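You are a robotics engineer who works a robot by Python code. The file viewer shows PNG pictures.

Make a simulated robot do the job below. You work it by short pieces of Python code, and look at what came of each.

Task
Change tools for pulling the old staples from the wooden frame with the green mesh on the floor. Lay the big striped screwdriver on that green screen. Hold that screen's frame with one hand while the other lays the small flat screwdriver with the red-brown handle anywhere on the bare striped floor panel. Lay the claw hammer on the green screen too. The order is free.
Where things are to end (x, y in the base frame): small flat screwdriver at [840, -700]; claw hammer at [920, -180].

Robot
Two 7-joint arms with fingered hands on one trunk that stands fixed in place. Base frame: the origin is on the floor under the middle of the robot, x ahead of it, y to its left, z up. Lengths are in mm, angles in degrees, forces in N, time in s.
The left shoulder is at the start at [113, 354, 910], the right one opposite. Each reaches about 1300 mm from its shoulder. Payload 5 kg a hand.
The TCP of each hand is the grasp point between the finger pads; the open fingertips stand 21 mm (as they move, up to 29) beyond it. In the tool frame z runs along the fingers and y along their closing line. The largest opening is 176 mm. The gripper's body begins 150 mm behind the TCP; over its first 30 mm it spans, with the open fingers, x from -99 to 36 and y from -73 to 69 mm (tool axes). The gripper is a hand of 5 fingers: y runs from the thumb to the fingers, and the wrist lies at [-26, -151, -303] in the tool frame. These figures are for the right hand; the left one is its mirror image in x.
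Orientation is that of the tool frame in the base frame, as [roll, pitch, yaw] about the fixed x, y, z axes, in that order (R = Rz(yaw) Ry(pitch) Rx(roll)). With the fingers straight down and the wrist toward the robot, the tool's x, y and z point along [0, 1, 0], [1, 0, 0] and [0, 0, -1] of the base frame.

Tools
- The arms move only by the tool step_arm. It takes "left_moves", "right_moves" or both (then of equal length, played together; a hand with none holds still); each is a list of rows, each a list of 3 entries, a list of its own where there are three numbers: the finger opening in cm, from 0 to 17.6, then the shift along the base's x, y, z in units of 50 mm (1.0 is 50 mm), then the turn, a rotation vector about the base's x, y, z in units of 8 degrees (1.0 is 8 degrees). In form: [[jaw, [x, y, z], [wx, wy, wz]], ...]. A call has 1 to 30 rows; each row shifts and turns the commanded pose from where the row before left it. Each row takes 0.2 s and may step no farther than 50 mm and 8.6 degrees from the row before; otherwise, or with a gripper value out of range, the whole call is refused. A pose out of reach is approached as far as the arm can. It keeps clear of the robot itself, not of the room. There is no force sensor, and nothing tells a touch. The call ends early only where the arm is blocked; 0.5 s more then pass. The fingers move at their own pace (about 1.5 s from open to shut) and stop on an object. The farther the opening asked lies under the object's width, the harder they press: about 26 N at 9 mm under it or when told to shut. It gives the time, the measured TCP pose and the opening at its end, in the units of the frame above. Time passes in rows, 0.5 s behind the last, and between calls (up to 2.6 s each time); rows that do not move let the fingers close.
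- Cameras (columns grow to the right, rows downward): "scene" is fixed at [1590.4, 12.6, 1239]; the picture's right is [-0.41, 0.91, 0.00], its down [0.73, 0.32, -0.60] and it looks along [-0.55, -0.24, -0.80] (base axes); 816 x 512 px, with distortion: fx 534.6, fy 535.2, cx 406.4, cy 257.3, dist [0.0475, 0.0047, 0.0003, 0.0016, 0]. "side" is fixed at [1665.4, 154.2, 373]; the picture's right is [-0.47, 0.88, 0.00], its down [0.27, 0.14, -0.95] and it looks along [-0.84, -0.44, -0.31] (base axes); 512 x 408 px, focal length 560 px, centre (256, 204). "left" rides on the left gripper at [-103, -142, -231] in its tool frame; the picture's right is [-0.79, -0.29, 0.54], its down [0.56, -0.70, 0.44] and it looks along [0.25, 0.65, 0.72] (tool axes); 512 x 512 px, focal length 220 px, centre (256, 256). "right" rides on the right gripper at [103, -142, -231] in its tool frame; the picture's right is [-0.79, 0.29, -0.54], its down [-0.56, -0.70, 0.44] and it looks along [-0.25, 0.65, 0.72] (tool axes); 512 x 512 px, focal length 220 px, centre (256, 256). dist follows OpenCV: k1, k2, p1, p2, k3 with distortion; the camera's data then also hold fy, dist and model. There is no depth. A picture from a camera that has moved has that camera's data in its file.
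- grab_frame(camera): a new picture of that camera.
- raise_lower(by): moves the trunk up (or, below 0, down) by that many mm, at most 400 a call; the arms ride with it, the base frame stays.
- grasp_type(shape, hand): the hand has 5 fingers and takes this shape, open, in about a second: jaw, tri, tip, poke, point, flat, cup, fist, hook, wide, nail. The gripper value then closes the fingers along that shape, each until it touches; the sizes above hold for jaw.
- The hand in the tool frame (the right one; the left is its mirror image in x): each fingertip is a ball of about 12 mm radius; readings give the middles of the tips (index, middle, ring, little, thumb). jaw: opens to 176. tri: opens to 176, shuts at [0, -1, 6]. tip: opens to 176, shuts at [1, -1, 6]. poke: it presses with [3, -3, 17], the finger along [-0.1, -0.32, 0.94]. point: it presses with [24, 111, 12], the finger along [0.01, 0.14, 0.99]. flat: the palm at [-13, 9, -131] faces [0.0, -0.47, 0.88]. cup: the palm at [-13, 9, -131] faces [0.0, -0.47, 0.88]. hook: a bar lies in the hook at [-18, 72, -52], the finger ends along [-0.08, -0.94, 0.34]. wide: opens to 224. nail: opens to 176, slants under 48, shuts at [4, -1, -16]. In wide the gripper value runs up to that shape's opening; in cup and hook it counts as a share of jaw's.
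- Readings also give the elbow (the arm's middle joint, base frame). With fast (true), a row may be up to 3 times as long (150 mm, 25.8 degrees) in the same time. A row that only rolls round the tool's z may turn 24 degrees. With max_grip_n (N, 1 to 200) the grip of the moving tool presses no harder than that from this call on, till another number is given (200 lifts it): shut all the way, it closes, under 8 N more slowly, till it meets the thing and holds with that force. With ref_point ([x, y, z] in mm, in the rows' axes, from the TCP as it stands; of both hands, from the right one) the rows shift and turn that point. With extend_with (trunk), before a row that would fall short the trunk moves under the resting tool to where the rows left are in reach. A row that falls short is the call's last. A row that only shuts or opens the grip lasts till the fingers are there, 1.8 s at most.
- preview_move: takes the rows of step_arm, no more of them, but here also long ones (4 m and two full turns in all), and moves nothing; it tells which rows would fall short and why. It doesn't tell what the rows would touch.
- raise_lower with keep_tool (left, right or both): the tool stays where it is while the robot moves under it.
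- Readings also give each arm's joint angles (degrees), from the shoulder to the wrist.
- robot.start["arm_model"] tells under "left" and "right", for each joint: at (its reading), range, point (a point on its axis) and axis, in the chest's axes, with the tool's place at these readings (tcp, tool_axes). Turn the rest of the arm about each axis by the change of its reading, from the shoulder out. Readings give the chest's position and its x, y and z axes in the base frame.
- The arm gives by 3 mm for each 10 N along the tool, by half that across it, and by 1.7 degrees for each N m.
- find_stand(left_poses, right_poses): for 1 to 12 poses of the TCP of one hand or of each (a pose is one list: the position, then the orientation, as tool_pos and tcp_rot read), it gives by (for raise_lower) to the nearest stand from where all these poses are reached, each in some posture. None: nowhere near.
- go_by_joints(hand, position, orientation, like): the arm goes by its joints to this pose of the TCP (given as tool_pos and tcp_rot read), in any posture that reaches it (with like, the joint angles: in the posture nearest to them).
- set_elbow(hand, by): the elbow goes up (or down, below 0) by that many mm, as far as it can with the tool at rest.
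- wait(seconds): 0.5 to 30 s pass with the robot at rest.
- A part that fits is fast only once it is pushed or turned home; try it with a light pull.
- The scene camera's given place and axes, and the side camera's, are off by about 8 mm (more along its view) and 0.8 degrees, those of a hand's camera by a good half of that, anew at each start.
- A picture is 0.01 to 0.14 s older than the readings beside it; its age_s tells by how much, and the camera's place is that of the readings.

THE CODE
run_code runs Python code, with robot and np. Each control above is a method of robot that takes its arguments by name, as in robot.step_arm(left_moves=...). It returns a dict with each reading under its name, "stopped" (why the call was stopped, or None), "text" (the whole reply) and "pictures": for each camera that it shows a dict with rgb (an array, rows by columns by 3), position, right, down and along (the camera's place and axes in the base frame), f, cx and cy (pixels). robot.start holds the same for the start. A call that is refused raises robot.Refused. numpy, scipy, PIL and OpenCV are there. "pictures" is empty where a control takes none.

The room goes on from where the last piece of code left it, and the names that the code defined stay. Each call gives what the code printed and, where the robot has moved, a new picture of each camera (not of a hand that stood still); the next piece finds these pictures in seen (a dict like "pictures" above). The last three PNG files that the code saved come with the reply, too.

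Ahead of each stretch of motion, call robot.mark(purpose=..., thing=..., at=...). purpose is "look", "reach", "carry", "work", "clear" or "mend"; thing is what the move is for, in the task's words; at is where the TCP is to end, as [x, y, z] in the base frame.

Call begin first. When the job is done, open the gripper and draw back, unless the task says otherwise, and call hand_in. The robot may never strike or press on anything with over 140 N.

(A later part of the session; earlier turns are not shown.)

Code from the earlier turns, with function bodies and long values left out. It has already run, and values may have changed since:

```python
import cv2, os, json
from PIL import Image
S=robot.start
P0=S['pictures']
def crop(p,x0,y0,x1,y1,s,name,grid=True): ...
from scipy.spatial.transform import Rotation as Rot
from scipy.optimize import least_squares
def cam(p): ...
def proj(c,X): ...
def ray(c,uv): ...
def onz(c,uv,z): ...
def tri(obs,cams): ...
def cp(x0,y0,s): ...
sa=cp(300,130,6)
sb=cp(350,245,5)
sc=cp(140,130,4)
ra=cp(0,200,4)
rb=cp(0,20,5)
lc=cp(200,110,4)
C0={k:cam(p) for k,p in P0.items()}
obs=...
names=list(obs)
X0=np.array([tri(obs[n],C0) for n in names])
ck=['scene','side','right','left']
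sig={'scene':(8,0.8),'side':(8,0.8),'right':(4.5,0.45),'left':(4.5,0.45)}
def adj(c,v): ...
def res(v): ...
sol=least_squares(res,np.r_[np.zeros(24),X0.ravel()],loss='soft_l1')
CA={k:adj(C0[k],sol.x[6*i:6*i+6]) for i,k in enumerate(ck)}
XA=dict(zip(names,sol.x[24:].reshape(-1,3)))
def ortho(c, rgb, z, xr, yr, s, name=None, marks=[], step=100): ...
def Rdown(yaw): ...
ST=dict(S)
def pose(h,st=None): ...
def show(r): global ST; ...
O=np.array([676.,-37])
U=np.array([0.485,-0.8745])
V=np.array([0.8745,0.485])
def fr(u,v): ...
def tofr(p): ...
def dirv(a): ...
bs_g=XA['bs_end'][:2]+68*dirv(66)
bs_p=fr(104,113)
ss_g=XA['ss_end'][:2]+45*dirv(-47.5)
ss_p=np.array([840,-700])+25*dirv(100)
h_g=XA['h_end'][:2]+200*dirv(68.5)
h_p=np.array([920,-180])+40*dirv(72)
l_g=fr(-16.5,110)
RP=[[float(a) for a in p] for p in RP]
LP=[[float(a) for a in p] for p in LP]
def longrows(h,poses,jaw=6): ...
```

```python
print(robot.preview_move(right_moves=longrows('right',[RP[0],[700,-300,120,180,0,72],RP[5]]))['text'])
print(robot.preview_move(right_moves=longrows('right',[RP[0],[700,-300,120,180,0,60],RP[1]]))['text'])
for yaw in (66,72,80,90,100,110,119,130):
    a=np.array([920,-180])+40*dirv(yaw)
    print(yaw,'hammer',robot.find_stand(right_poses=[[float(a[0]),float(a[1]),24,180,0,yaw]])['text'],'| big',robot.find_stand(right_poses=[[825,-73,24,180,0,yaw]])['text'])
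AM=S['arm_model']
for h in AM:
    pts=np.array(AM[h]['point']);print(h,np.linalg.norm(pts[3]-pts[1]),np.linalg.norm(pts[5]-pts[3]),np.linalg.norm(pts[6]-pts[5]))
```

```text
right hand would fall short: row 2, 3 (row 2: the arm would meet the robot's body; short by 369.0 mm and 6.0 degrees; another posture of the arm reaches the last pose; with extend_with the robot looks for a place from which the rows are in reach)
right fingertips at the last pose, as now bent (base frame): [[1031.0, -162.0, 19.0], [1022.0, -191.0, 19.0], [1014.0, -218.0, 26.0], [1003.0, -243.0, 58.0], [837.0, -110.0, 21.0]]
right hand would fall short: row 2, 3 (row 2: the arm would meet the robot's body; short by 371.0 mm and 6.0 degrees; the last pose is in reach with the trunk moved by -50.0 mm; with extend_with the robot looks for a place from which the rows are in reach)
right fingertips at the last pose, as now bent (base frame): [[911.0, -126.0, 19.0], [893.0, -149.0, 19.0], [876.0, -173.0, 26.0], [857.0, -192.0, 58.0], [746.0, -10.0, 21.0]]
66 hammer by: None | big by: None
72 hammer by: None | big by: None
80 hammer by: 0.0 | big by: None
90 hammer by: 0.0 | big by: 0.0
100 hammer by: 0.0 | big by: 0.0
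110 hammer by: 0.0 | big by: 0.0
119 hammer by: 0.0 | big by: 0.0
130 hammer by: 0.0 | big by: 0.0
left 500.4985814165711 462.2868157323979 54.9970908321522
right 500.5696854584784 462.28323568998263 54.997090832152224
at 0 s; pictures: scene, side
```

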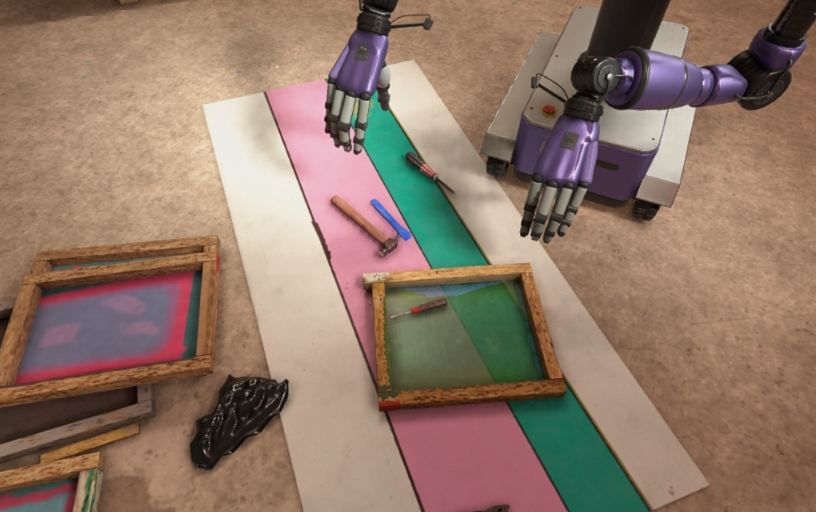

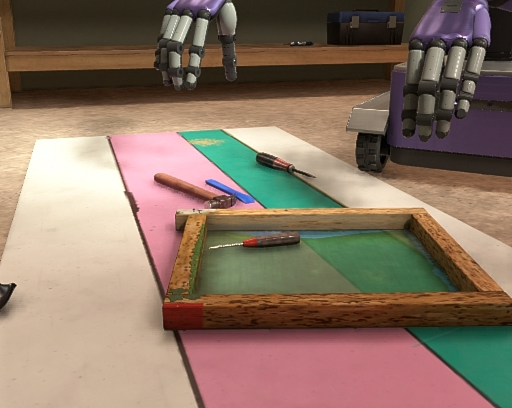

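```python
Lw=[690,300,170,180,0,40]
def both(rp,lp):
    lp=lp+[lp[-1]]*(len(rp)-len(lp))
    return robot.preview_move(right_moves=longrows('right',rp),left_moves=longrows('left',lp))['text']
up=lambda p,z:[p[0],p[1],z,*p[3:]]
print(both([up(RP[0],80),RP[0],up(RP[0],70),[450,-420,110,180,0,66],[550,-330,120,180,0,66],[700,-200,120,180,0,60],up(RP[1],80),RP[1]],[Lw]))
print(both([up(RP[4],80),RP[4],up(RP[4],70),[800,-330,120,180,0,72],up(RP[5],80),RP[5]],[Lw]))
print(both([up(RP[2],100),RP[2],up(RP[2],90),up(RP[3],80),RP[3]],[Lw,up(LP[0],80),LP[0]]))
print(both([up(RP[0],80),up(RP[2],100),RP[2],up(RP[2],90),up(RP[3],80),RP[3]],[Lw,up(LP[0],80),LP[0]]))
```

```text
right hand would fall short: row 2 (row 2: the arm would meet the robot's body; short by 5.0 mm and 0.0 degrees; the last pose is in reach with the trunk moved by -50.0 mm; with extend_with the robot looks for a place from which the rows are in reach)
left fingertips at the last pose, as now bent (base frame): [[746.0, 216.0, 166.0], [769.0, 235.0, 165.0], [792.0, 253.0, 172.0], [810.0, 273.0, 204.0], [625.0, 377.0, 167.0]]
right fingertips at the last pose, as now bent (base frame): [[911.0, -126.0, 19.0], [893.0, -149.0, 19.0], [876.0, -173.0, 26.0], [857.0, -192.0, 58.0], [746.0, -10.0, 21.0]]
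every row is in reach
left fingertips at the last pose, as now bent (base frame): [[746.0, 216.0, 166.0], [769.0, 235.0, 165.0], [792.0, 253.0, 172.0], [810.0, 273.0, 204.0], [625.0, 377.0, 167.0]]
right fingertips at the last pose, as now bent (base frame): [[1031.0, -162.0, 19.0], [1022.0, -191.0, 19.0], [1014.0, -218.0, 26.0], [1003.0, -243.0, 58.0], [837.0, -110.0, 21.0]]
every row is in reach
left fingertips at the last pose, as now bent (base frame): [[803.0, -63.0, 24.0], [829.0, -48.0, 23.0], [855.0, -35.0, 30.0], [877.0, -19.0, 62.0], [715.0, 119.0, 25.0]]
right fingertips at the last pose, as now bent (base frame): [[933.0, -647.0, 18.0], [938.0, -676.0, 17.0], [944.0, -705.0, 24.0], [946.0, -732.0, 56.0], [737.0, -692.0, 19.0]]
every row is in reach
left fingertips at the last pose, as now bent (base frame): [[803.0, -63.0, 24.0], [829.0, -48.0, 23.0], [855.0, -35.0, 30.0], [877.0, -19.0, 62.0], [715.0, 119.0, 25.0]]
right fingertips at the last pose, as now bent (base frame): [[933.0, -647.0, 17.0], [938.0, -676.0, 17.0], [944.0, -705.0, 24.0], [946.0, -732.0, 56.0], [737.0, -692.0, 19.0]]
at 0 s; pictures: scene, side
```

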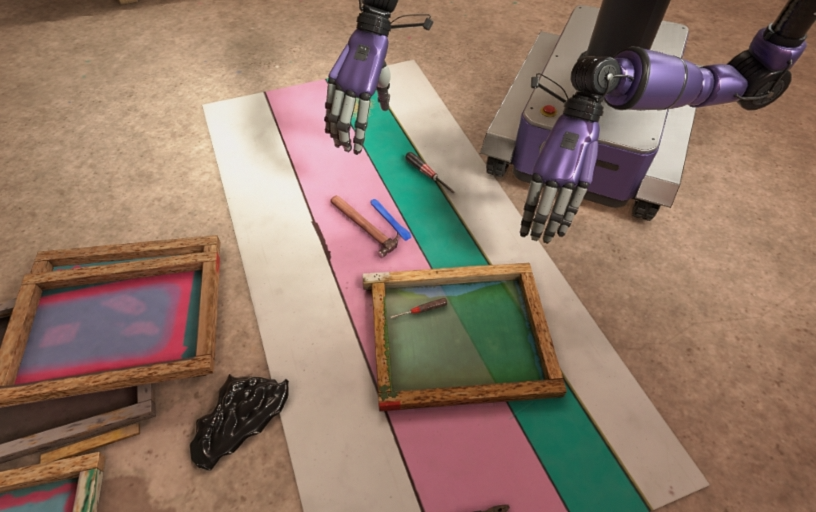

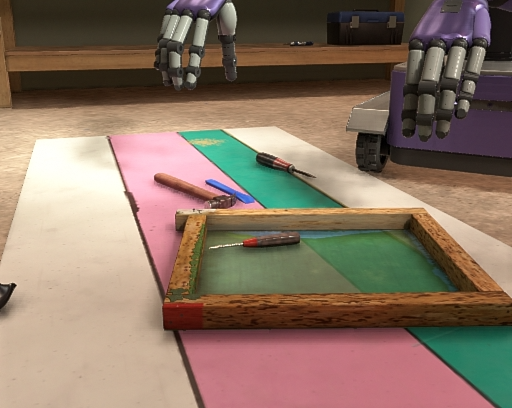

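```python
def Rlean(yaw,rx=0,ry=0): return Rdown(yaw)*Rot.from_euler('xy',[rx,ry],degrees=True)
def P6(xy,z,yaw,rx=0,ry=0): return [float(xy[0]),float(xy[1]),float(z),*Rlean(yaw,rx,ry).as_euler('xyz',degrees=True).tolist()]
for rx,ry in((0,0),(5,0),(-5,0),(0,5),(0,-5)):
    print(rx,ry,Rlean(66,rx,ry).apply([103,-142,-231]).round())
for d,yaw,rx,ry,z in[(68,66,0,0,22),(68,66,0,0,15),(58,66,0,0,20),(58,66,0,0,10),(68,70,0,0,15),(68,66,0,4,15),(68,66,0,4,5),(68,66,-4,0,15),(62,67,0,3,5)]:
    g=XA['bs_end'][:2]+d*dirv(66)
    t=both([P6(g,80,yaw,rx,ry),P6(g,z,yaw,rx,ry),P6(g,70,yaw,rx,ry)],[Lw])
    print(d,yaw,rx,ry,z,t.split('\n')[0][:150])
g=XA['bs_end'][:2]+62*dirv(66)
for (u,v,yaw) in[(104,113,52),(108,105,58),(108,105,62),(112,100,66)]:
    q=fr(u,v)
    t=both([P6(g,80,66),P6([450,-420],110,66),P6([700,-200],120,62),P6(q,80,yaw),P6(q,15,yaw)],[Lw])
    print(u,v,yaw,q,t.split('\n')[0][:200])
```

```text
0 0 [-88. 152. 231.]
5 0 [-69. 143. 242.]
-5 0 [-106.  160.  218.]
0 5 [-96. 133. 239.]
0 -5 [-80. 170. 221.]
68 66 0 0 22 right hand would fall short: row 2 (row 2: the arm would meet the robot's body; short by 5.0 mm and 0.0 degrees; another posture of the arm reaches th
68 66 0 0 15 right hand would fall short: row 2 (row 2: the arm would meet the robot's body; short by 12.0 mm and 0.0 degrees; another posture of the arm reaches t
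58 66 0 0 20 every row is in reach
58 66 0 0 10 every row is in reach
68 70 0 0 15 every row is in reach
68 66 0 4 15 every row is in reach
68 66 0 4 5 every row is in reach
68 66 -4 0 15 right hand would fall short: row 2, 3 (row 2: the arm would meet the robot's body; short by 37.0 mm and 0.0 degrees; another posture of the arm reache
62 67 0 3 5 every row is in reach
104 113 52 [825.2585 -73.143 ] every row is in reach
108 105 58 [820.2025 -80.521 ] every row is in reach
108 105 62 [820.2025 -80.521 ] every row is in reach
112 100 66 [817.77  -86.444] every row is in reach
at 0 s; pictures: scene, side
```

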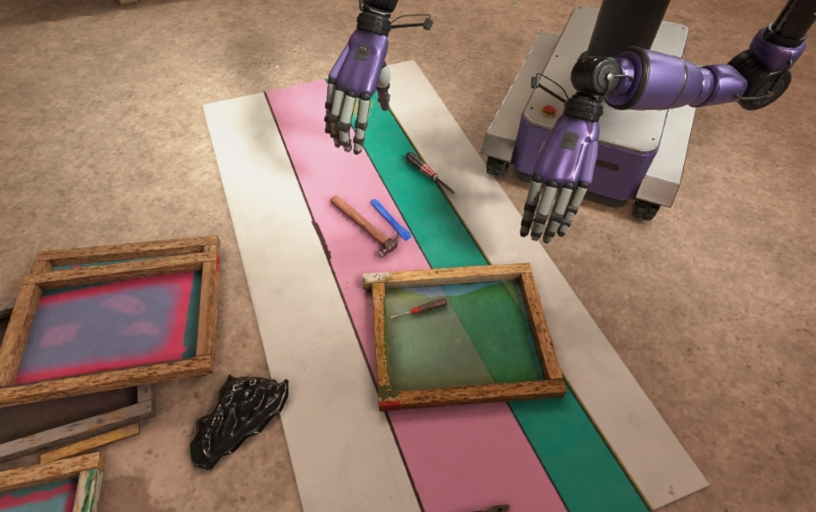

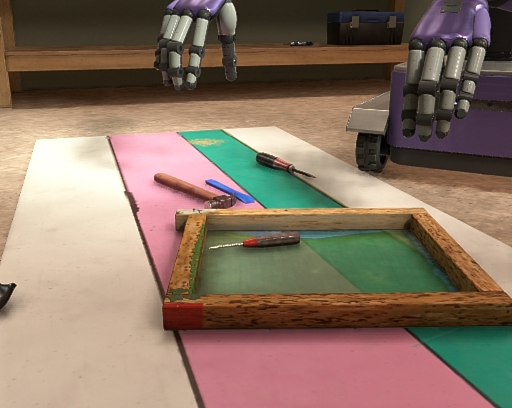

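```python
from scipy.spatial.transform import Slerp
from scipy.interpolate import BSpline
def curve(ctrl):
    ctrl=np.array(ctrl,float);n=len(ctrl);k=min(2,n-1)
    t=np.r_[np.zeros(k),np.linspace(0,1,n-k+1),np.ones(k)]
    pts=BSpline(t,ctrl,k)(np.linspace(0,1,600))
    s=np.r_[0,np.cumsum(np.linalg.norm(np.diff(pts,axis=0),axis=1))]
    return pts,s
def prof(n,a0=0.25,a1=0.35):
    t=np.linspace(0,1,2001)
    v=np.minimum(np.sin(np.pi/2*np.minimum(t/a0,1)),np.sin(np.pi/2*np.minimum((1-t)/a1,1))**1.5)
    s=np.r_[0,np.cumsum((v[1:]+v[:-1])/2)];s/=s[-1]
    return np.interp(np.linspace(0,1,n+1),t,s)
CMD={h:pose(h) for h in('left','right')}
def path(h,ctrl,R1,jaw,n=None,vmax=44,rot=(0,1),start=None,a0=0.25,a1=0.35):
    p0,R0=start or CMD[h]
    pts,s=curve([p0]+list(ctrl))
    sl=Slerp([0,1],Rot.concatenate([R0,R1]))
    for N in ([n] if n else range(2,31)):
        f=prof(N,a0,a1)
        P=np.stack([np.interp(f*s[-1],s,pts[:,i]) for i in range(3)],1)
        g=np.clip((f-rot[0])/(rot[1]-rot[0]),0,1)
        Rs=sl(g)
        d=np.diff(P,axis=0);w=np.degrees((Rs[1:]*Rs[:-1].inv()).as_rotvec())
        if np.linalg.norm(d,axis=1).max()<=vmax and np.linalg.norm(w,axis=1).max()<=8.3: break
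    assert np.linalg.norm(d,axis=1).max()<=49.9 and np.linalg.norm(w,axis=1).max()<=8.55,(np.linalg.norm(d,axis=1).max(),np.linalg.norm(w,axis=1).max())
    return [[float(jaw(x) if callable(jaw) else jaw),(a/50).tolist(),(b/8).tolist()] for a,b,x in zip(d,w,f[1:])]
def endpose(h,rows,start=None):
    p,R=start or CMD[h];p=p.copy()
    for j,d,w in rows: p=p+np.array(d)*50;R=Rot.from_rotvec(np.radians(np.array(w)*8))*R
    return p,R
def still(j,n=1): return [[float(j),[0,0,0],[0,0,0]] for _ in range(n)]
LOG=[]
def go(left=None,right=None,**kw):
    a={}
    if left and right:
        n=max(len(left),len(right));left=left+still(left[-1][0],n-len(left));right=right+still(right[-1][0],n-len(right))
    if left:a['left_moves']=left
    if right:a['right_moves']=right
    r=robot.step_arm(**a,**kw);show(r)
    for h,rows in(('left',left),('right',right)):
        if rows:
            CMD[h]=endpose(h,rows) if not r['stopped'] else pose(h)
            print(h,'cmd',CMD[h][0].round(1),'meas-cmd',(pose(h)[0]-CMD[h][0]).round(1))
    LOG.append(r)
    return r
bs_g=XA['bs_end'][:2]+60*dirv(66)
Rb=Rlean(66,0,3)
Lr=path('left',[[620,120,190],[690,280,150]],Rdown(35),6.5)
Rr=path('right',[[*(bs_g+[10,-8]),170],[*bs_g,80]],Rb,6.0,n=len(Lr)-1)+still(6.0)
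print(len(Lr),len(Rr))
pv=robot.preview_move(left_moves=Lr,right_moves=Rr)['text'];print(pv)
if pv.startswith('every'):
    robot.mark(purpose='reach',thing='big striped screwdriver',at=[float(bs_g[0]),float(bs_g[1]),22.])
    r=go(left=Lr,right=Rr)
    print(r['text'])
```

```text
11 11
every row is in reach
left fingertips at the last pose, as now bent (base frame): [[738.0, 191.0, 146.0], [763.0, 208.0, 145.0], [787.0, 224.0, 152.0], [808.0, 242.0, 184.0], [632.0, 362.0, 147.0]]
right fingertips at the last pose, as now bent (base frame): [[471.0, -494.0, 76.0], [459.0, -521.0, 74.0], [448.0, -548.0, 79.0], [433.0, -573.0, 110.0], [283.0, -422.0, 77.0]]
t 3.4 stopped None
left [689.7, 279.3, 151.7] [180.0, -0.2, 34.9] gap 65.2 tips [[-10.1, 43.5, 6.8], [19.0, 45.1, 7.1], [47.9, 46.6, 0.5], [74.3, 49.2, -21.7], [0.2, -46.6, 5.4]] elbow [270.8, 701.3, 585.3] j [44.3, 47.0, -53.6, 99.5, 56.7, -41.6, -18.2]
right [375.2, -464.5, 81.1] [179.9, -2.9, 66.0] gap 60.0 tips [[9.3, 42.4, 6.5], [-18.5, 42.9, 6.3], [-48.5, 44.4, 0.0], [-75.0, 46.8, -21.5], [0.3, -43.9, 5.4]] elbow [-216.7, -479.6, 552.4] j [-25.0, 14.5, 1.5, 120.4, -12.9, -40.8, 45.4]
chest [107.0, -0.0, 914.6]
left cmd [690. 280. 150.] meas-cmd [-0.3 -0.7  1.7]
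right cmd [ 374.5 -463.9   80. ] meas-cmd [ 0.7 -0.6  1.1]
clock: 3.4
left_tool_pos: [689.7, 279.3, 151.7]
left_tcp_rot: [180.0, -0.2, 34.9]
left_finger_gap: 65.2
left_shape: jaw
left_fingertips: [[-10.1, 43.5, 6.8], [19.0, 45.1, 7.1], [47.9, 46.6, 0.5], [74.3, 49.2, -21.7], [0.2, -46.6, 5.4]]
left_joint angles: [44.3, 47.0, -53.6, 99.5, 56.7, -41.6, -18.2]
left_elbow: [270.8, 701.3, 585.3]
right_tool_pos: [375.2, -464.5, 81.1]
right_tcp_rot: [179.9, -2.9, 66.0]
right_finger_gap: 60.0
right_shape: jaw
right_fingertips: [[9.3, 42.4, 6.5], [-18.5, 42.9, 6.3], [-48.5, 44.4, 0.0], [-75.0, 46.8, -21.5], [0.3, -43.9, 5.4]]
right_joint angles: [-25.0, 14.5, 1.5, 120.4, -12.9, -40.8, 45.4]
right_elbow: [-216.7, -479.6, 552.4]
left joints allow a turn about the tool's z of: [180.0, -170.0]
right joints allow a turn about the tool's z of: [40.0, -70.0]
trunk travel left (down, up): [-75.0, 726.0]
chest position: [107.0, -0.0, 914.6]
chest axes: [[0.9232, 0.0, -0.3844], [0.0001, 1.0, 0.0], [0.3844, 0.0, 0.9232]]
at 3 s; pictures: scene, right, left, side
```

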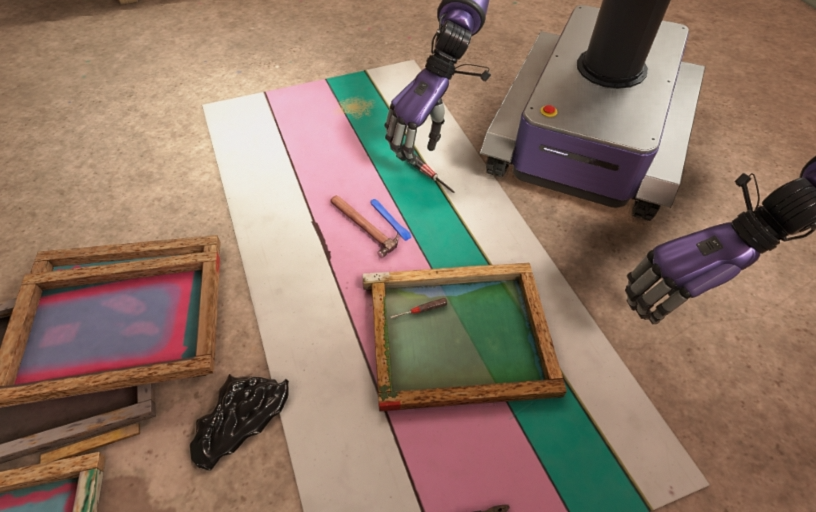

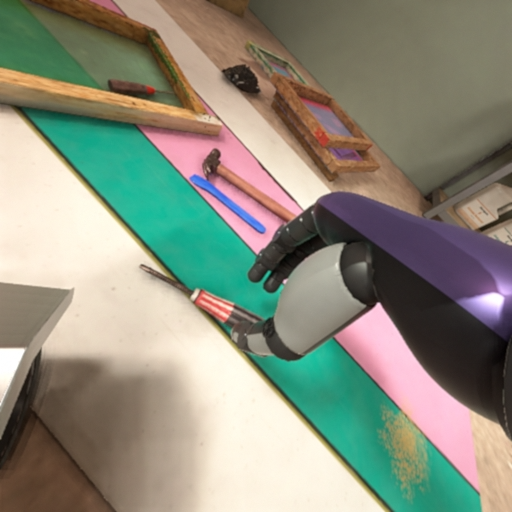

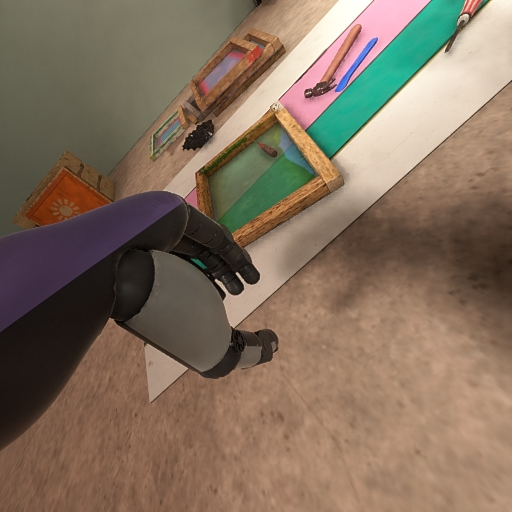

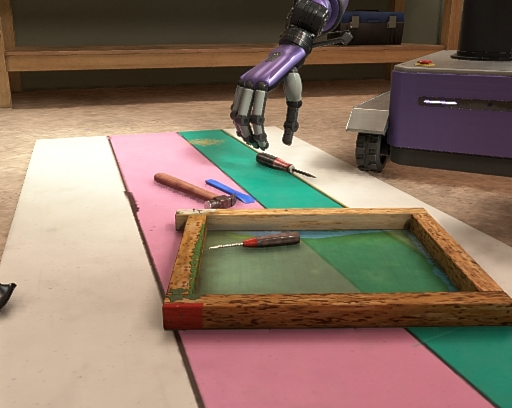

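```python
P1={k:dict(v) for k,v in seen.items()}; ST1=dict(ST)
def tips(h,st=None):
    st=st or ST;p,R=pose(h,st);return p+R.apply(np.array(st[h+'_fingertips']))
def overlay(p,c,pts,box,s,name,balls=[]):
    x0,y0,x1,y1=box
    crop(p,x0,y0,x1,y1,s,name); im=np.array(Image.open(name))
    for X in pts:
        u,v=proj(c,X)[0]; cv2.drawMarker(im,(int((u-x0+.5)*s),int((v-y0+.5)*s)),(0,255,255),cv2.MARKER_CROSS,9,1)
    for X in balls:
        u,v=proj(c,X)[0]; rr=12*c['K'][0,0]/((X-c['C'])@c['R'][2])
        cv2.circle(im,(int((u-x0+.5)*s),int((v-y0+.5)*s)),int(rr*s),(0,255,0),1)
    Image.fromarray(im).save(name)
def handcam(h,p,st,v):
    # v: correction (shift, turn) in the camera's own axes
    c=cam(p); c['C']=c['C']+c['R'].T@v[:3]; c['R']=Rot.from_rotvec(np.radians(v[3:])).as_matrix().T@c['R']; return c
HV={h:np.r_[C0[h]['R']@sol.x[6*i:6*i+3],C0[h]['R']@sol.x[6*i+3:6*i+6]] for i,h in((2,'right'),(3,'left'))}
overlay(P1['right'],handcam('right',P1['right'],ST,HV['right']),XA.values(),(90,70,330,370),4,'a.png',tips('right'))
overlay(P1['side'],CA['side'],XA.values(),(215,70,335,190),8,'b.png',tips('right'))
overlay(P1['left'],handcam('left',P1['left'],ST,HV['left']),XA.values(),(180,0,500,260),4,'c.png',tips('left'))
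```

```text
at 3 s; pictures: a.png, b.png, c.png
```

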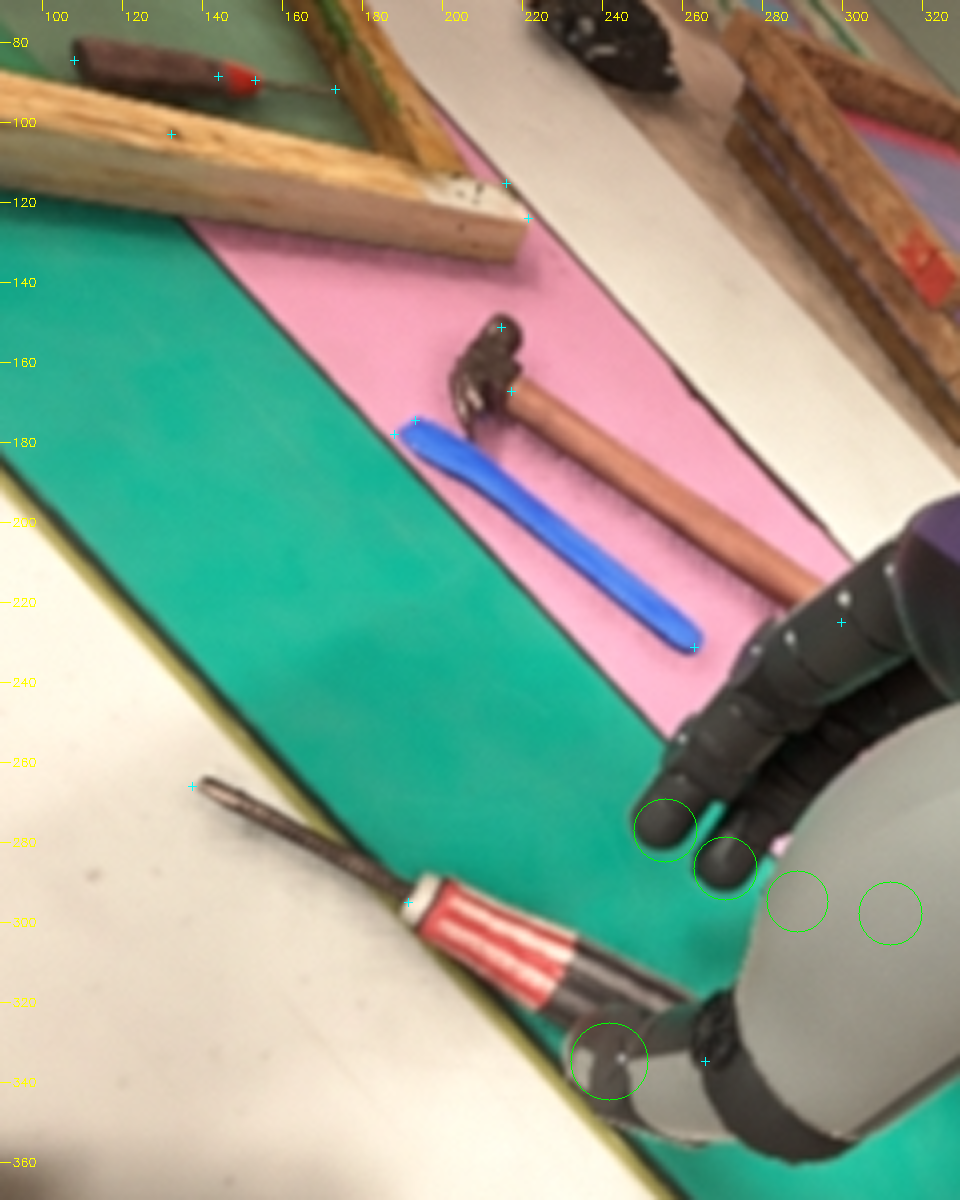

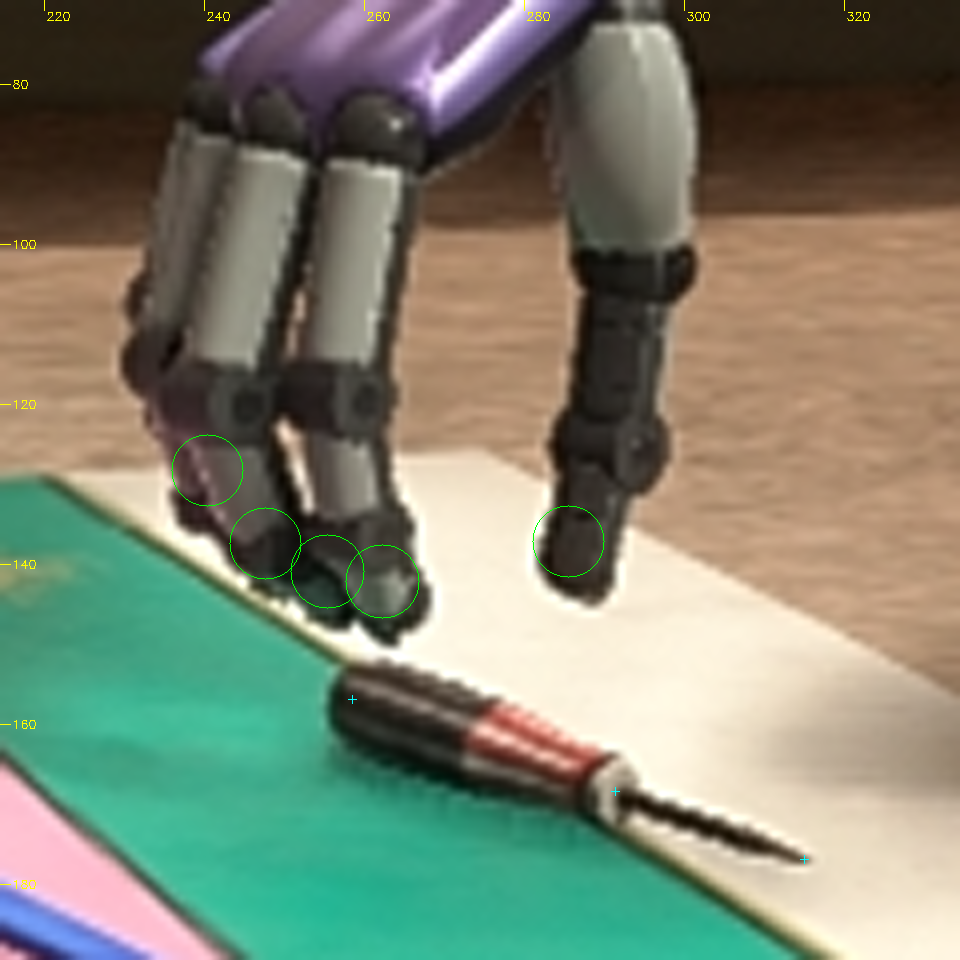

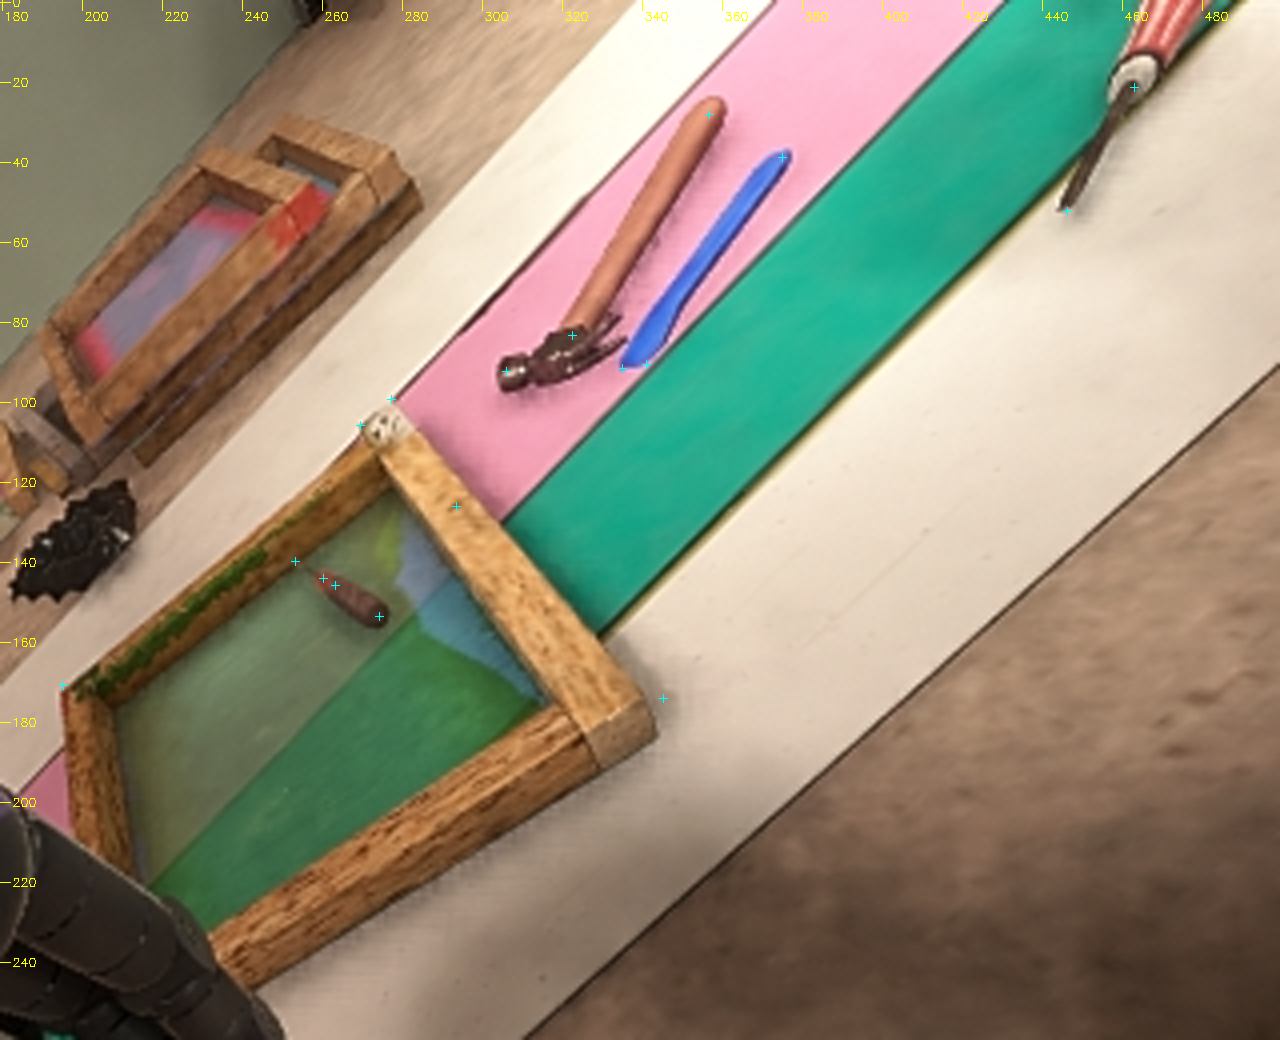

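```python
VIEWS={'scene':('scene',P0['scene']),'side':('side',P0['side']),'right':('right',P0['right']),'left':('left',P0['left']),'r1':('right',P1['right']),'l1':('left',P1['left'])}
r1=cp(90,70,4); s1=cp(215,70,8); l1=cp(180,0,4)
obs['fr_near_out']={'scene':sb(898,90),'side':(423.5,208),'l1':l1(641,697)}
for n,k,uv in [('fr_white_out','r1',r1(530,217)),('fr_white_in','r1',r1(508,181)),('knot','r1',r1(173,132)),('ss_neck','r1',r1(258,81)),('ss_end','r1',r1(75,58)),
 ('bs_tip','r1',r1(200,783)),('bs_neck','r1',r1(414,897)),('blue_end','r1',r1(700,647)),('h_neck','r1',r1(515,391)),
 ('bs_tip','l1',l1(1064,207)),('bs_neck','l1',l1(1133,84)),('fr_red_top','l1',l1(61,692)),('knot','l1',l1(457,505)),('h_end','l1',l1(714,105)),('blue_end','l1',l1(786,153)),('ss_end','l1',l1(380,619))]:
    obs[n][k]=uv
obs['stripe_near']={'scene':(482.5,264)} ; del obs['stripe_near']
T1=tips('right',ST1)
KNOWN=[('r1',T1[0],r1(664,820),1.0),('r1',T1[1],r1(725,860),1.0),('side',T1[4],s1(579,562),1.2),('side',T1[0],s1(391,599),1.2)]
ZP={'pan_far':(2,2),'blue_a':(3,2),'blue_b':(3,2)}
def BA(verbose=True):
    global CV,XA,CORR
    names=list(obs);ck=['scene','side','right','left'];vk=list(VIEWS)
    hv=[k for k in vk if VIEWS[k][0] in('left','right')]
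    def cams(v):
        cs={}
        for k in vk:
            t,p=VIEWS[k];c=v[6*ck.index(t):6*ck.index(t)+6].copy()
            if k in hv: j=24+6*hv.index(k);c=c+v[j:j+6]
            cs[k]=handcam(t,p,None,c)
        return cs
    nc=24+6*len(hv)
    c0=cams(np.zeros(nc));X0=np.array([tri(obs[n],c0) for n in names])
    def res(v):
        cs=cams(v);r=[]
        for i,k in enumerate(ck): r+=list(v[6*i:6*i+3]/sig[k][0]*1.5)+list(v[6*i+3:6*i+6]/sig[k][1]*1.5)
        for i in range(len(hv)): r+=list(v[24+6*i:27+6*i]/0.6)+list(v[27+6*i:30+6*i]/0.12)
        X=v[nc:].reshape(-1,3)
        for k in vk:
            idx=[i for i,n in enumerate(names) if k in obs[n]]
            if idx: r+=list(((proj(cs[k],X[idx])-np.array([obs[names[i]][k] for i in idx]))/0.7).ravel())
        for k,Xk,uv,sg in KNOWN: r+=list((proj(cs[k],Xk)[0]-uv)/sg)
        for n,(z,sg) in ZP.items(): r.append((X[names.index(n),2]-z)/sg)
        return np.array(r)
    so=least_squares(res,np.r_[np.zeros(nc),X0.ravel()],loss='soft_l1',x_scale='jac')
    CV=cams(so.x);XA=dict(zip(names,so.x[nc:].reshape(-1,3)));CORR={k:so.x[6*i:6*i+6] for i,k in enumerate(ck)}
    if verbose:
        print({k:v.round(2).tolist() for k,v in CORR.items()})
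        for n in names: print(n,XA[n].round(1),'maxres',max(np.abs(proj(CV[k],XA[n])[0]-uv).max() for k,uv in obs[n].items()).round(1))
        for k,Xk,uv,sg in KNOWN: print(k,(proj(CV[k],Xk)[0]-uv).round(1))
BA()
ortho(CV['r1'],P1['right']['rgb'],17,(300,500),(-560,-290),4,'a.png',[(*CMD['right'][0][:2],3)],step=50)
ortho(CV['right'],P0['right']['rgb'],17,(300,500),(-560,-290),4,'b.png',[(*CMD['right'][0][:2],3)],step=50)
```

```text
{'scene': [2.57, 1.38, -3.79, 0.37, 0.35, -0.22], 'side': [0.03, 4.31, 0.27, -0.07, 0.34, 0.14], 'right': [1.29, 1.67, -7.31, 0.41, 0.09, 0.1], 'left': [4.62, -2.47, 3.57, -0.41, 0.47, 0.28]}
fr_white_out [ 855.  -433.8   37.1] maxres 0.2
fr_white_in [ 881.8 -417.9   37.6] maxres 0.5
fr_red_top [1172.4 -230.5   39.9] maxres 1.5
fr_near_out [630.4 -25.9  35. ] maxres 0.5
fr_far_r [962.1 159.1  37.5] maxres 0.4
knot [ 767.3 -248.9   37.6] maxres 0.7
ss_tip [ 938.4 -311.3   13.4] maxres 0.4
ss_neck [ 898.5 -270.    14.1] maxres 0.8
ss_red [ 882.4 -252.6   15.2] maxres 1.3
ss_end [ 830.6 -194.1   15.1] maxres 0.5
bs_tip [ 436.1 -322.2   10.7] maxres 0.6
bs_neck [ 401.6 -399.5   14.7] maxres 0.3
bs_end [ 348.  -519.8   21. ] maxres 0.9
h_end [ 619.1 -657.5   15.6] maxres 0.9
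h_neck [ 709.1 -433.4   16.8] maxres 0.3
h_face [ 759.9 -425.1   19.3] maxres 1.0
blue_end [ 569.3 -546.2    8. ] maxres 0.5
blue_a [ 673.  -385.2    3.2] maxres 0.8
blue_b [ 655.6 -375.5    3.7] maxres 0.4
pan_far [1618.7  -97.9    2.1] maxres 0.4
r1 [0.1 0.5]
r1 [-0.3  0. ]
side [-0.9 -1.1]
side [-0.6 -0.7]
at 3 s; pictures: a.png, b.png
```

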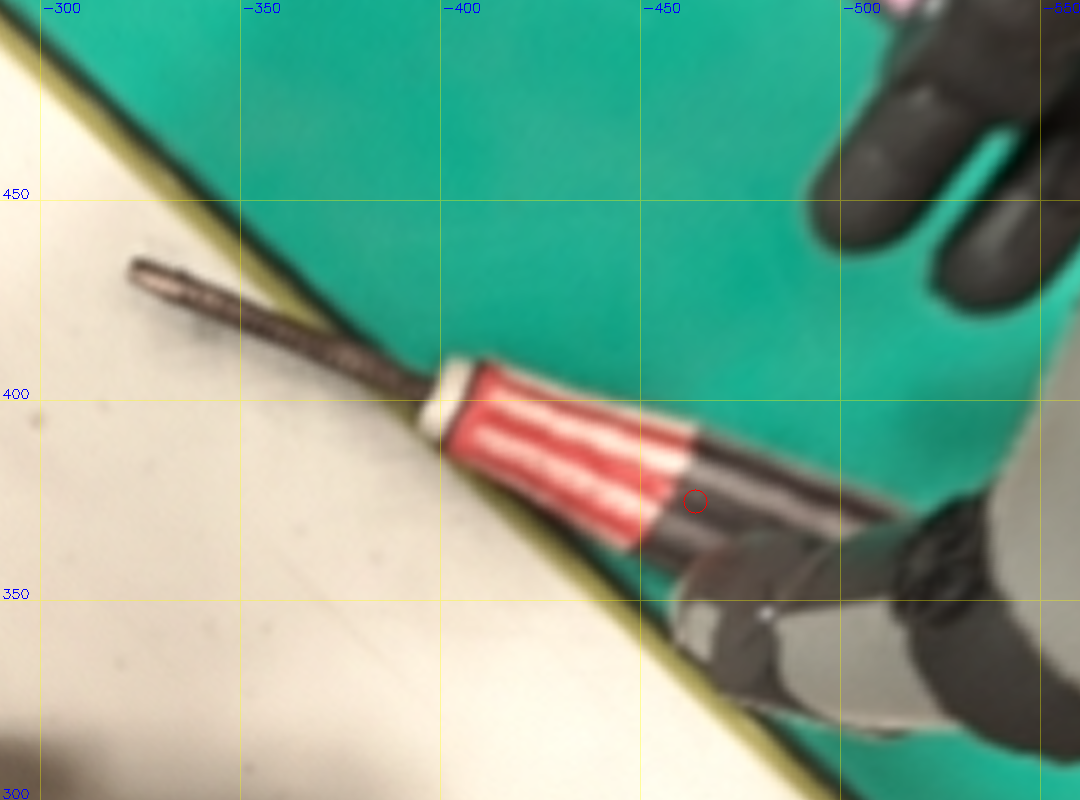

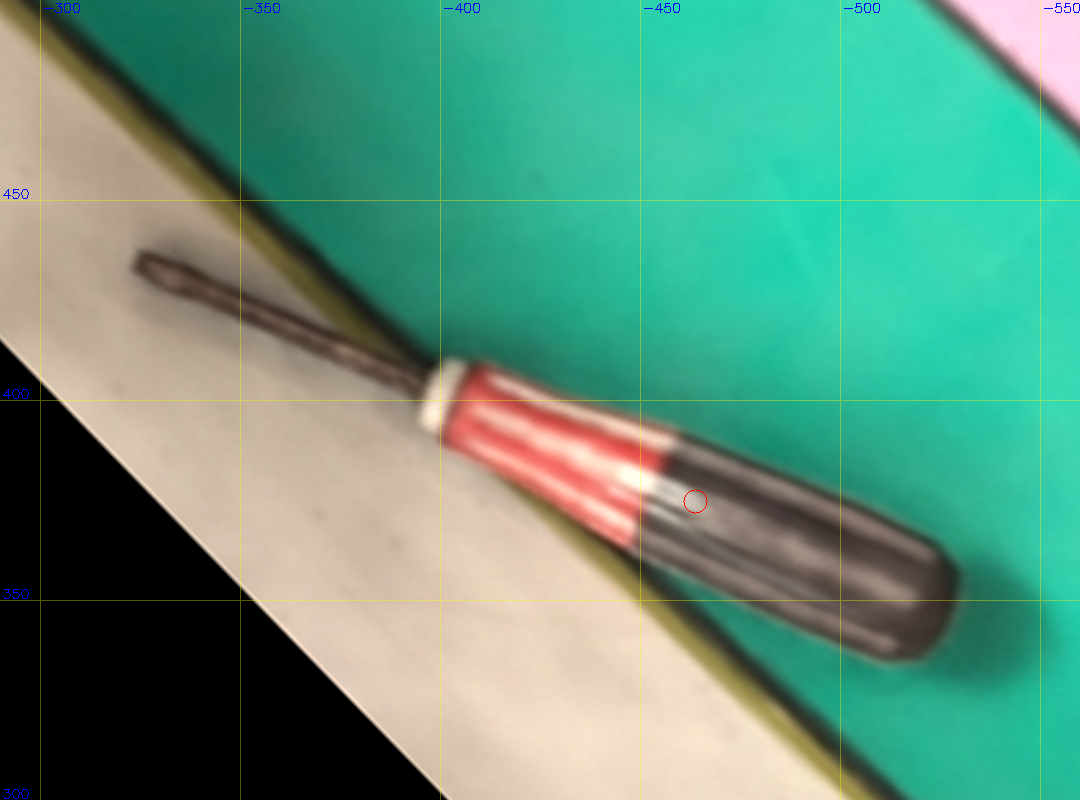

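```python
bs_g=np.array([373.6,-464.0])
Rr=path('right',[[*bs_g,23]],Rb,5.6,n=5)
pv=robot.preview_move(right_moves=Rr)['text'];print(pv)
if pv.startswith('every'):
    r=go(right=Rr+still(5.6)+still(0),max_grip_n=20)
    crop(seen['side'],215,90,335,200,8,'b.png');crop(seen['right'],120,200,360,400,4,'a.png')
```

```text
every row is in reach
right fingertips at the last pose, as now bent (base frame): [[417.0, -471.0, 18.0], [406.0, -498.0, 16.0], [395.0, -525.0, 22.0], [386.0, -552.0, 42.0], [334.0, -445.0, 19.0]]
t 5.4 stopped None
left [689.6, 279.3, 151.4] [180.0, -0.1, 34.9] gap 65.2 tips [[-10.1, 43.5, 6.8], [19.0, 45.1, 7.1], [47.9, 46.6, 0.5], [74.3, 49.2, -21.7], [0.2, -46.6, 5.4]] elbow [271.4, 700.7, 581.0] j [44.3, 47.0, -53.6, 99.5, 56.8, -41.5, -18.3]
right [374.8, -461.9, 25.5] [-180.0, -2.9, 66.0] gap 44.5 tips [[9.9, 31.9, 7.4], [-18.7, 34.2, 6.1], [-48.1, 32.4, 0.2], [-75.0, 35.3, -21.1], [-1.1, -37.2, 4.4]] elbow [-200.2, -465.9, 536.1] j [-22.2, 12.9, 0.8, 112.4, -15.1, -35.6, 46.2]
chest [106.9, 0.1, 914.8]
right cmd [ 373.6 -464.    23. ] meas-cmd [1.2 2.1 2.5]
at 5 s; pictures: scene, right, side, b.png, a.png
```

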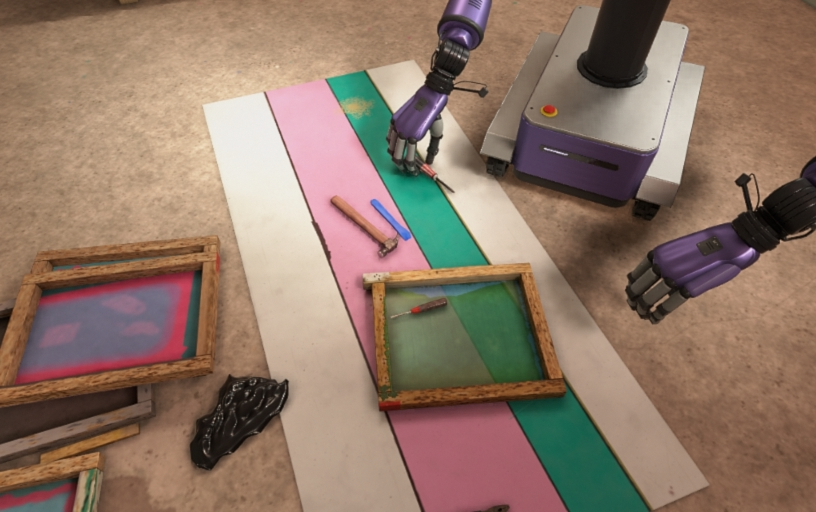

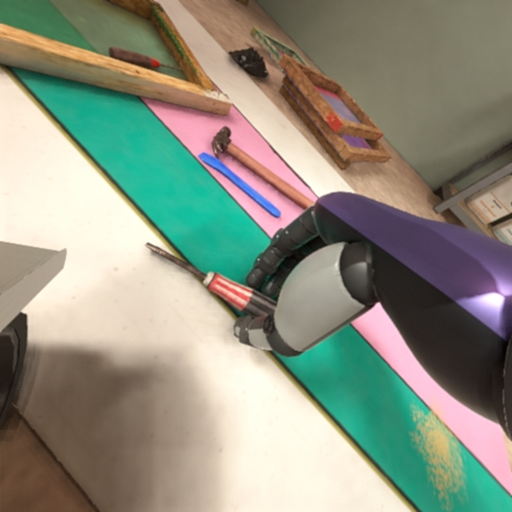

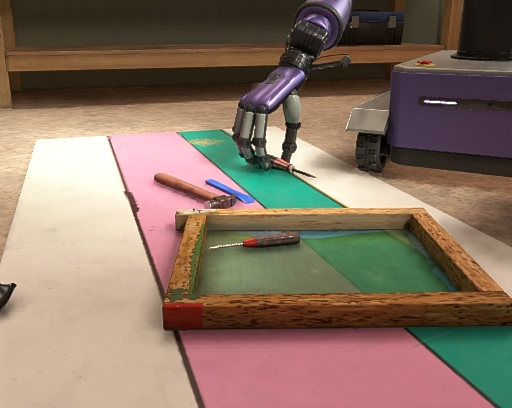

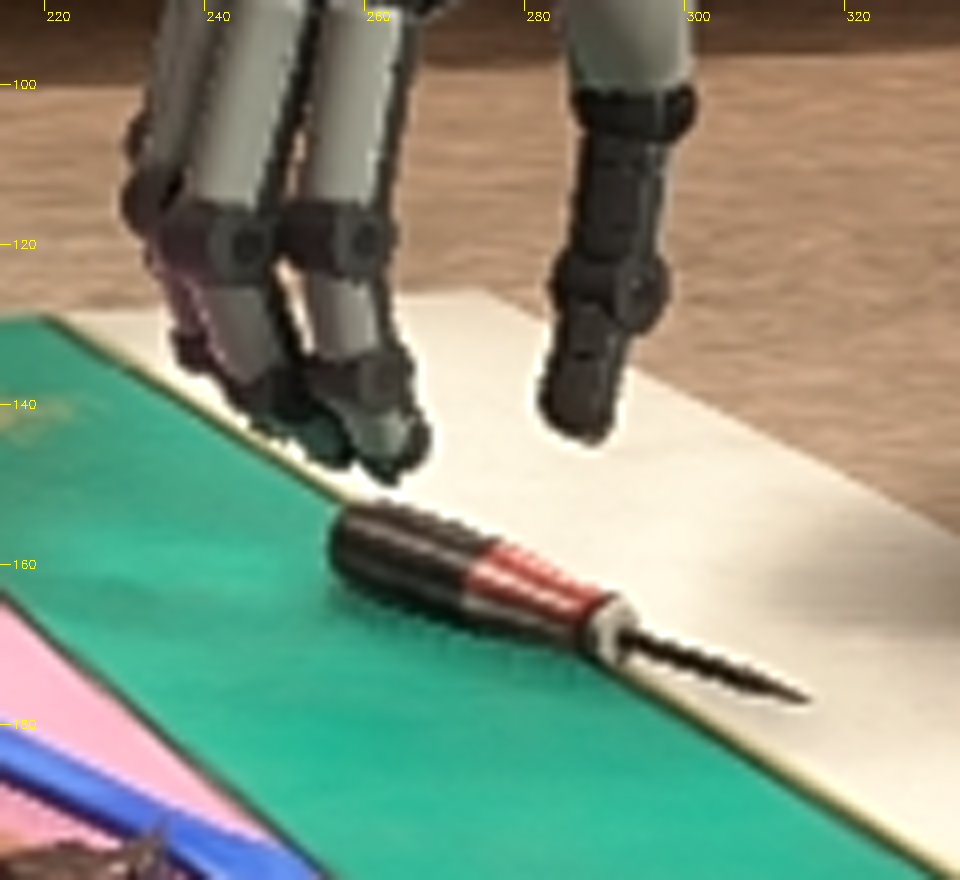

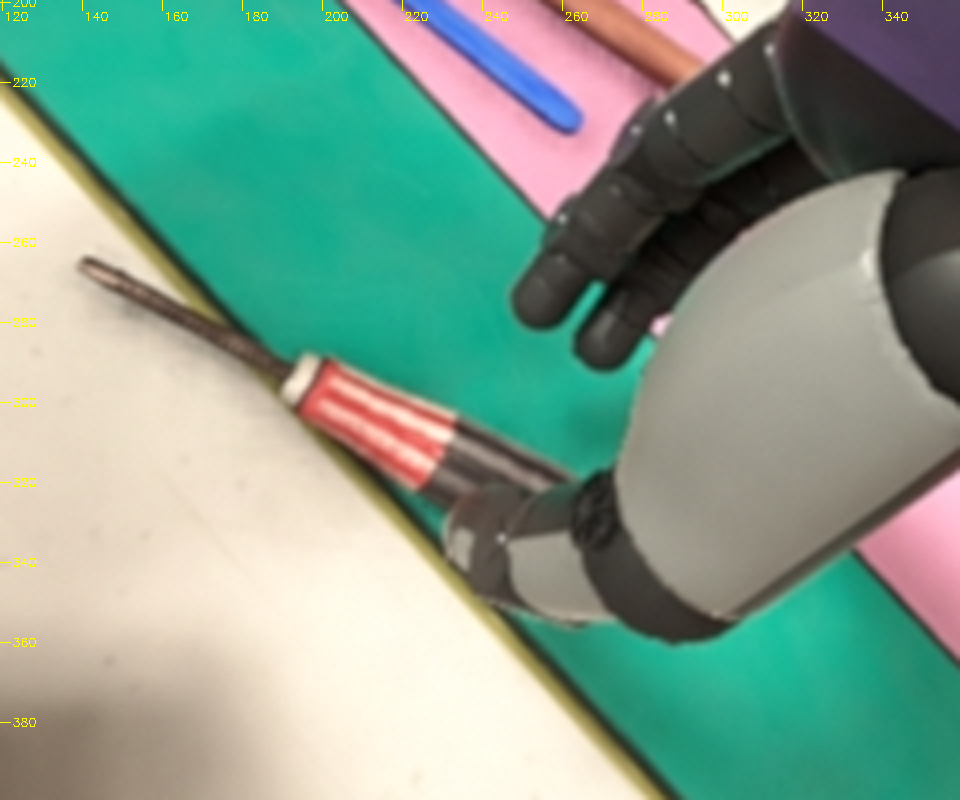

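```python
P2={k:dict(v) for k,v in seen.items()}; ST2=dict(ST)
print(r['text'])
def hc(k,p): return handcam(k,p,None,CORR[k])
print(tips('right').round(1))
overlay(P2['right'],hc('right',P2['right']),[XA['bs_tip'],XA['bs_neck'],XA['bs_end']],(130,210,330,380),6,'a.png',tips('right'))
overlay(P2['side'],CV['side'],[XA['bs_tip'],XA['bs_neck'],XA['bs_end']],(225,110,325,190),10,'b.png',tips('right'))
crop(P2['scene'],375,110,465,200,10,'c.png')
```

```text
clock: 5.4
left_tool_pos: [689.6, 279.3, 151.4]
left_tcp_rot: [180.0, -0.1, 34.9]
left_finger_gap: 65.2
left_shape: jaw
left_fingertips: [[-10.1, 43.5, 6.8], [19.0, 45.1, 7.1], [47.9, 46.6, 0.5], [74.3, 49.2, -21.7], [0.2, -46.6, 5.4]]
left_joint angles: [44.3, 47.0, -53.6, 99.5, 56.8, -41.5, -18.3]
left_elbow: [271.4, 700.7, 581.0]
right_tool_pos: [374.8, -461.9, 25.5]
right_tcp_rot: [-180.0, -2.9, 66.0]
right_finger_gap: 44.5
right_shape: jaw
right_fingertips: [[9.9, 31.9, 7.4], [-18.7, 34.2, 6.1], [-48.1, 32.4, 0.2], [-75.0, 35.3, -21.1], [-1.1, -37.2, 4.4]]
right_joint angles: [-22.2, 12.9, 0.8, 112.4, -15.1, -35.6, 46.2]
right_elbow: [-200.2, -465.9, 536.1]
right joints allow a turn about the tool's z of: [10.0, -320.0]
trunk travel left (down, up): [-75.0, 726.0]
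chest position: [106.9, 0.1, 914.8]
chest axes: [[0.9233, -0.0001, -0.3842], [0.0, 1.0, -0.0001], [0.3842, 0.0001, 0.9233]]
[[ 408.1 -465.5   18.6]
 [ 398.6 -492.6   18.5]
 [ 384.9 -519.    22.9]
 [ 376.1 -545.7   42.8]
 [ 340.5 -447.6   21. ]]
at 5 s; pictures: a.png, b.png, c.png
```

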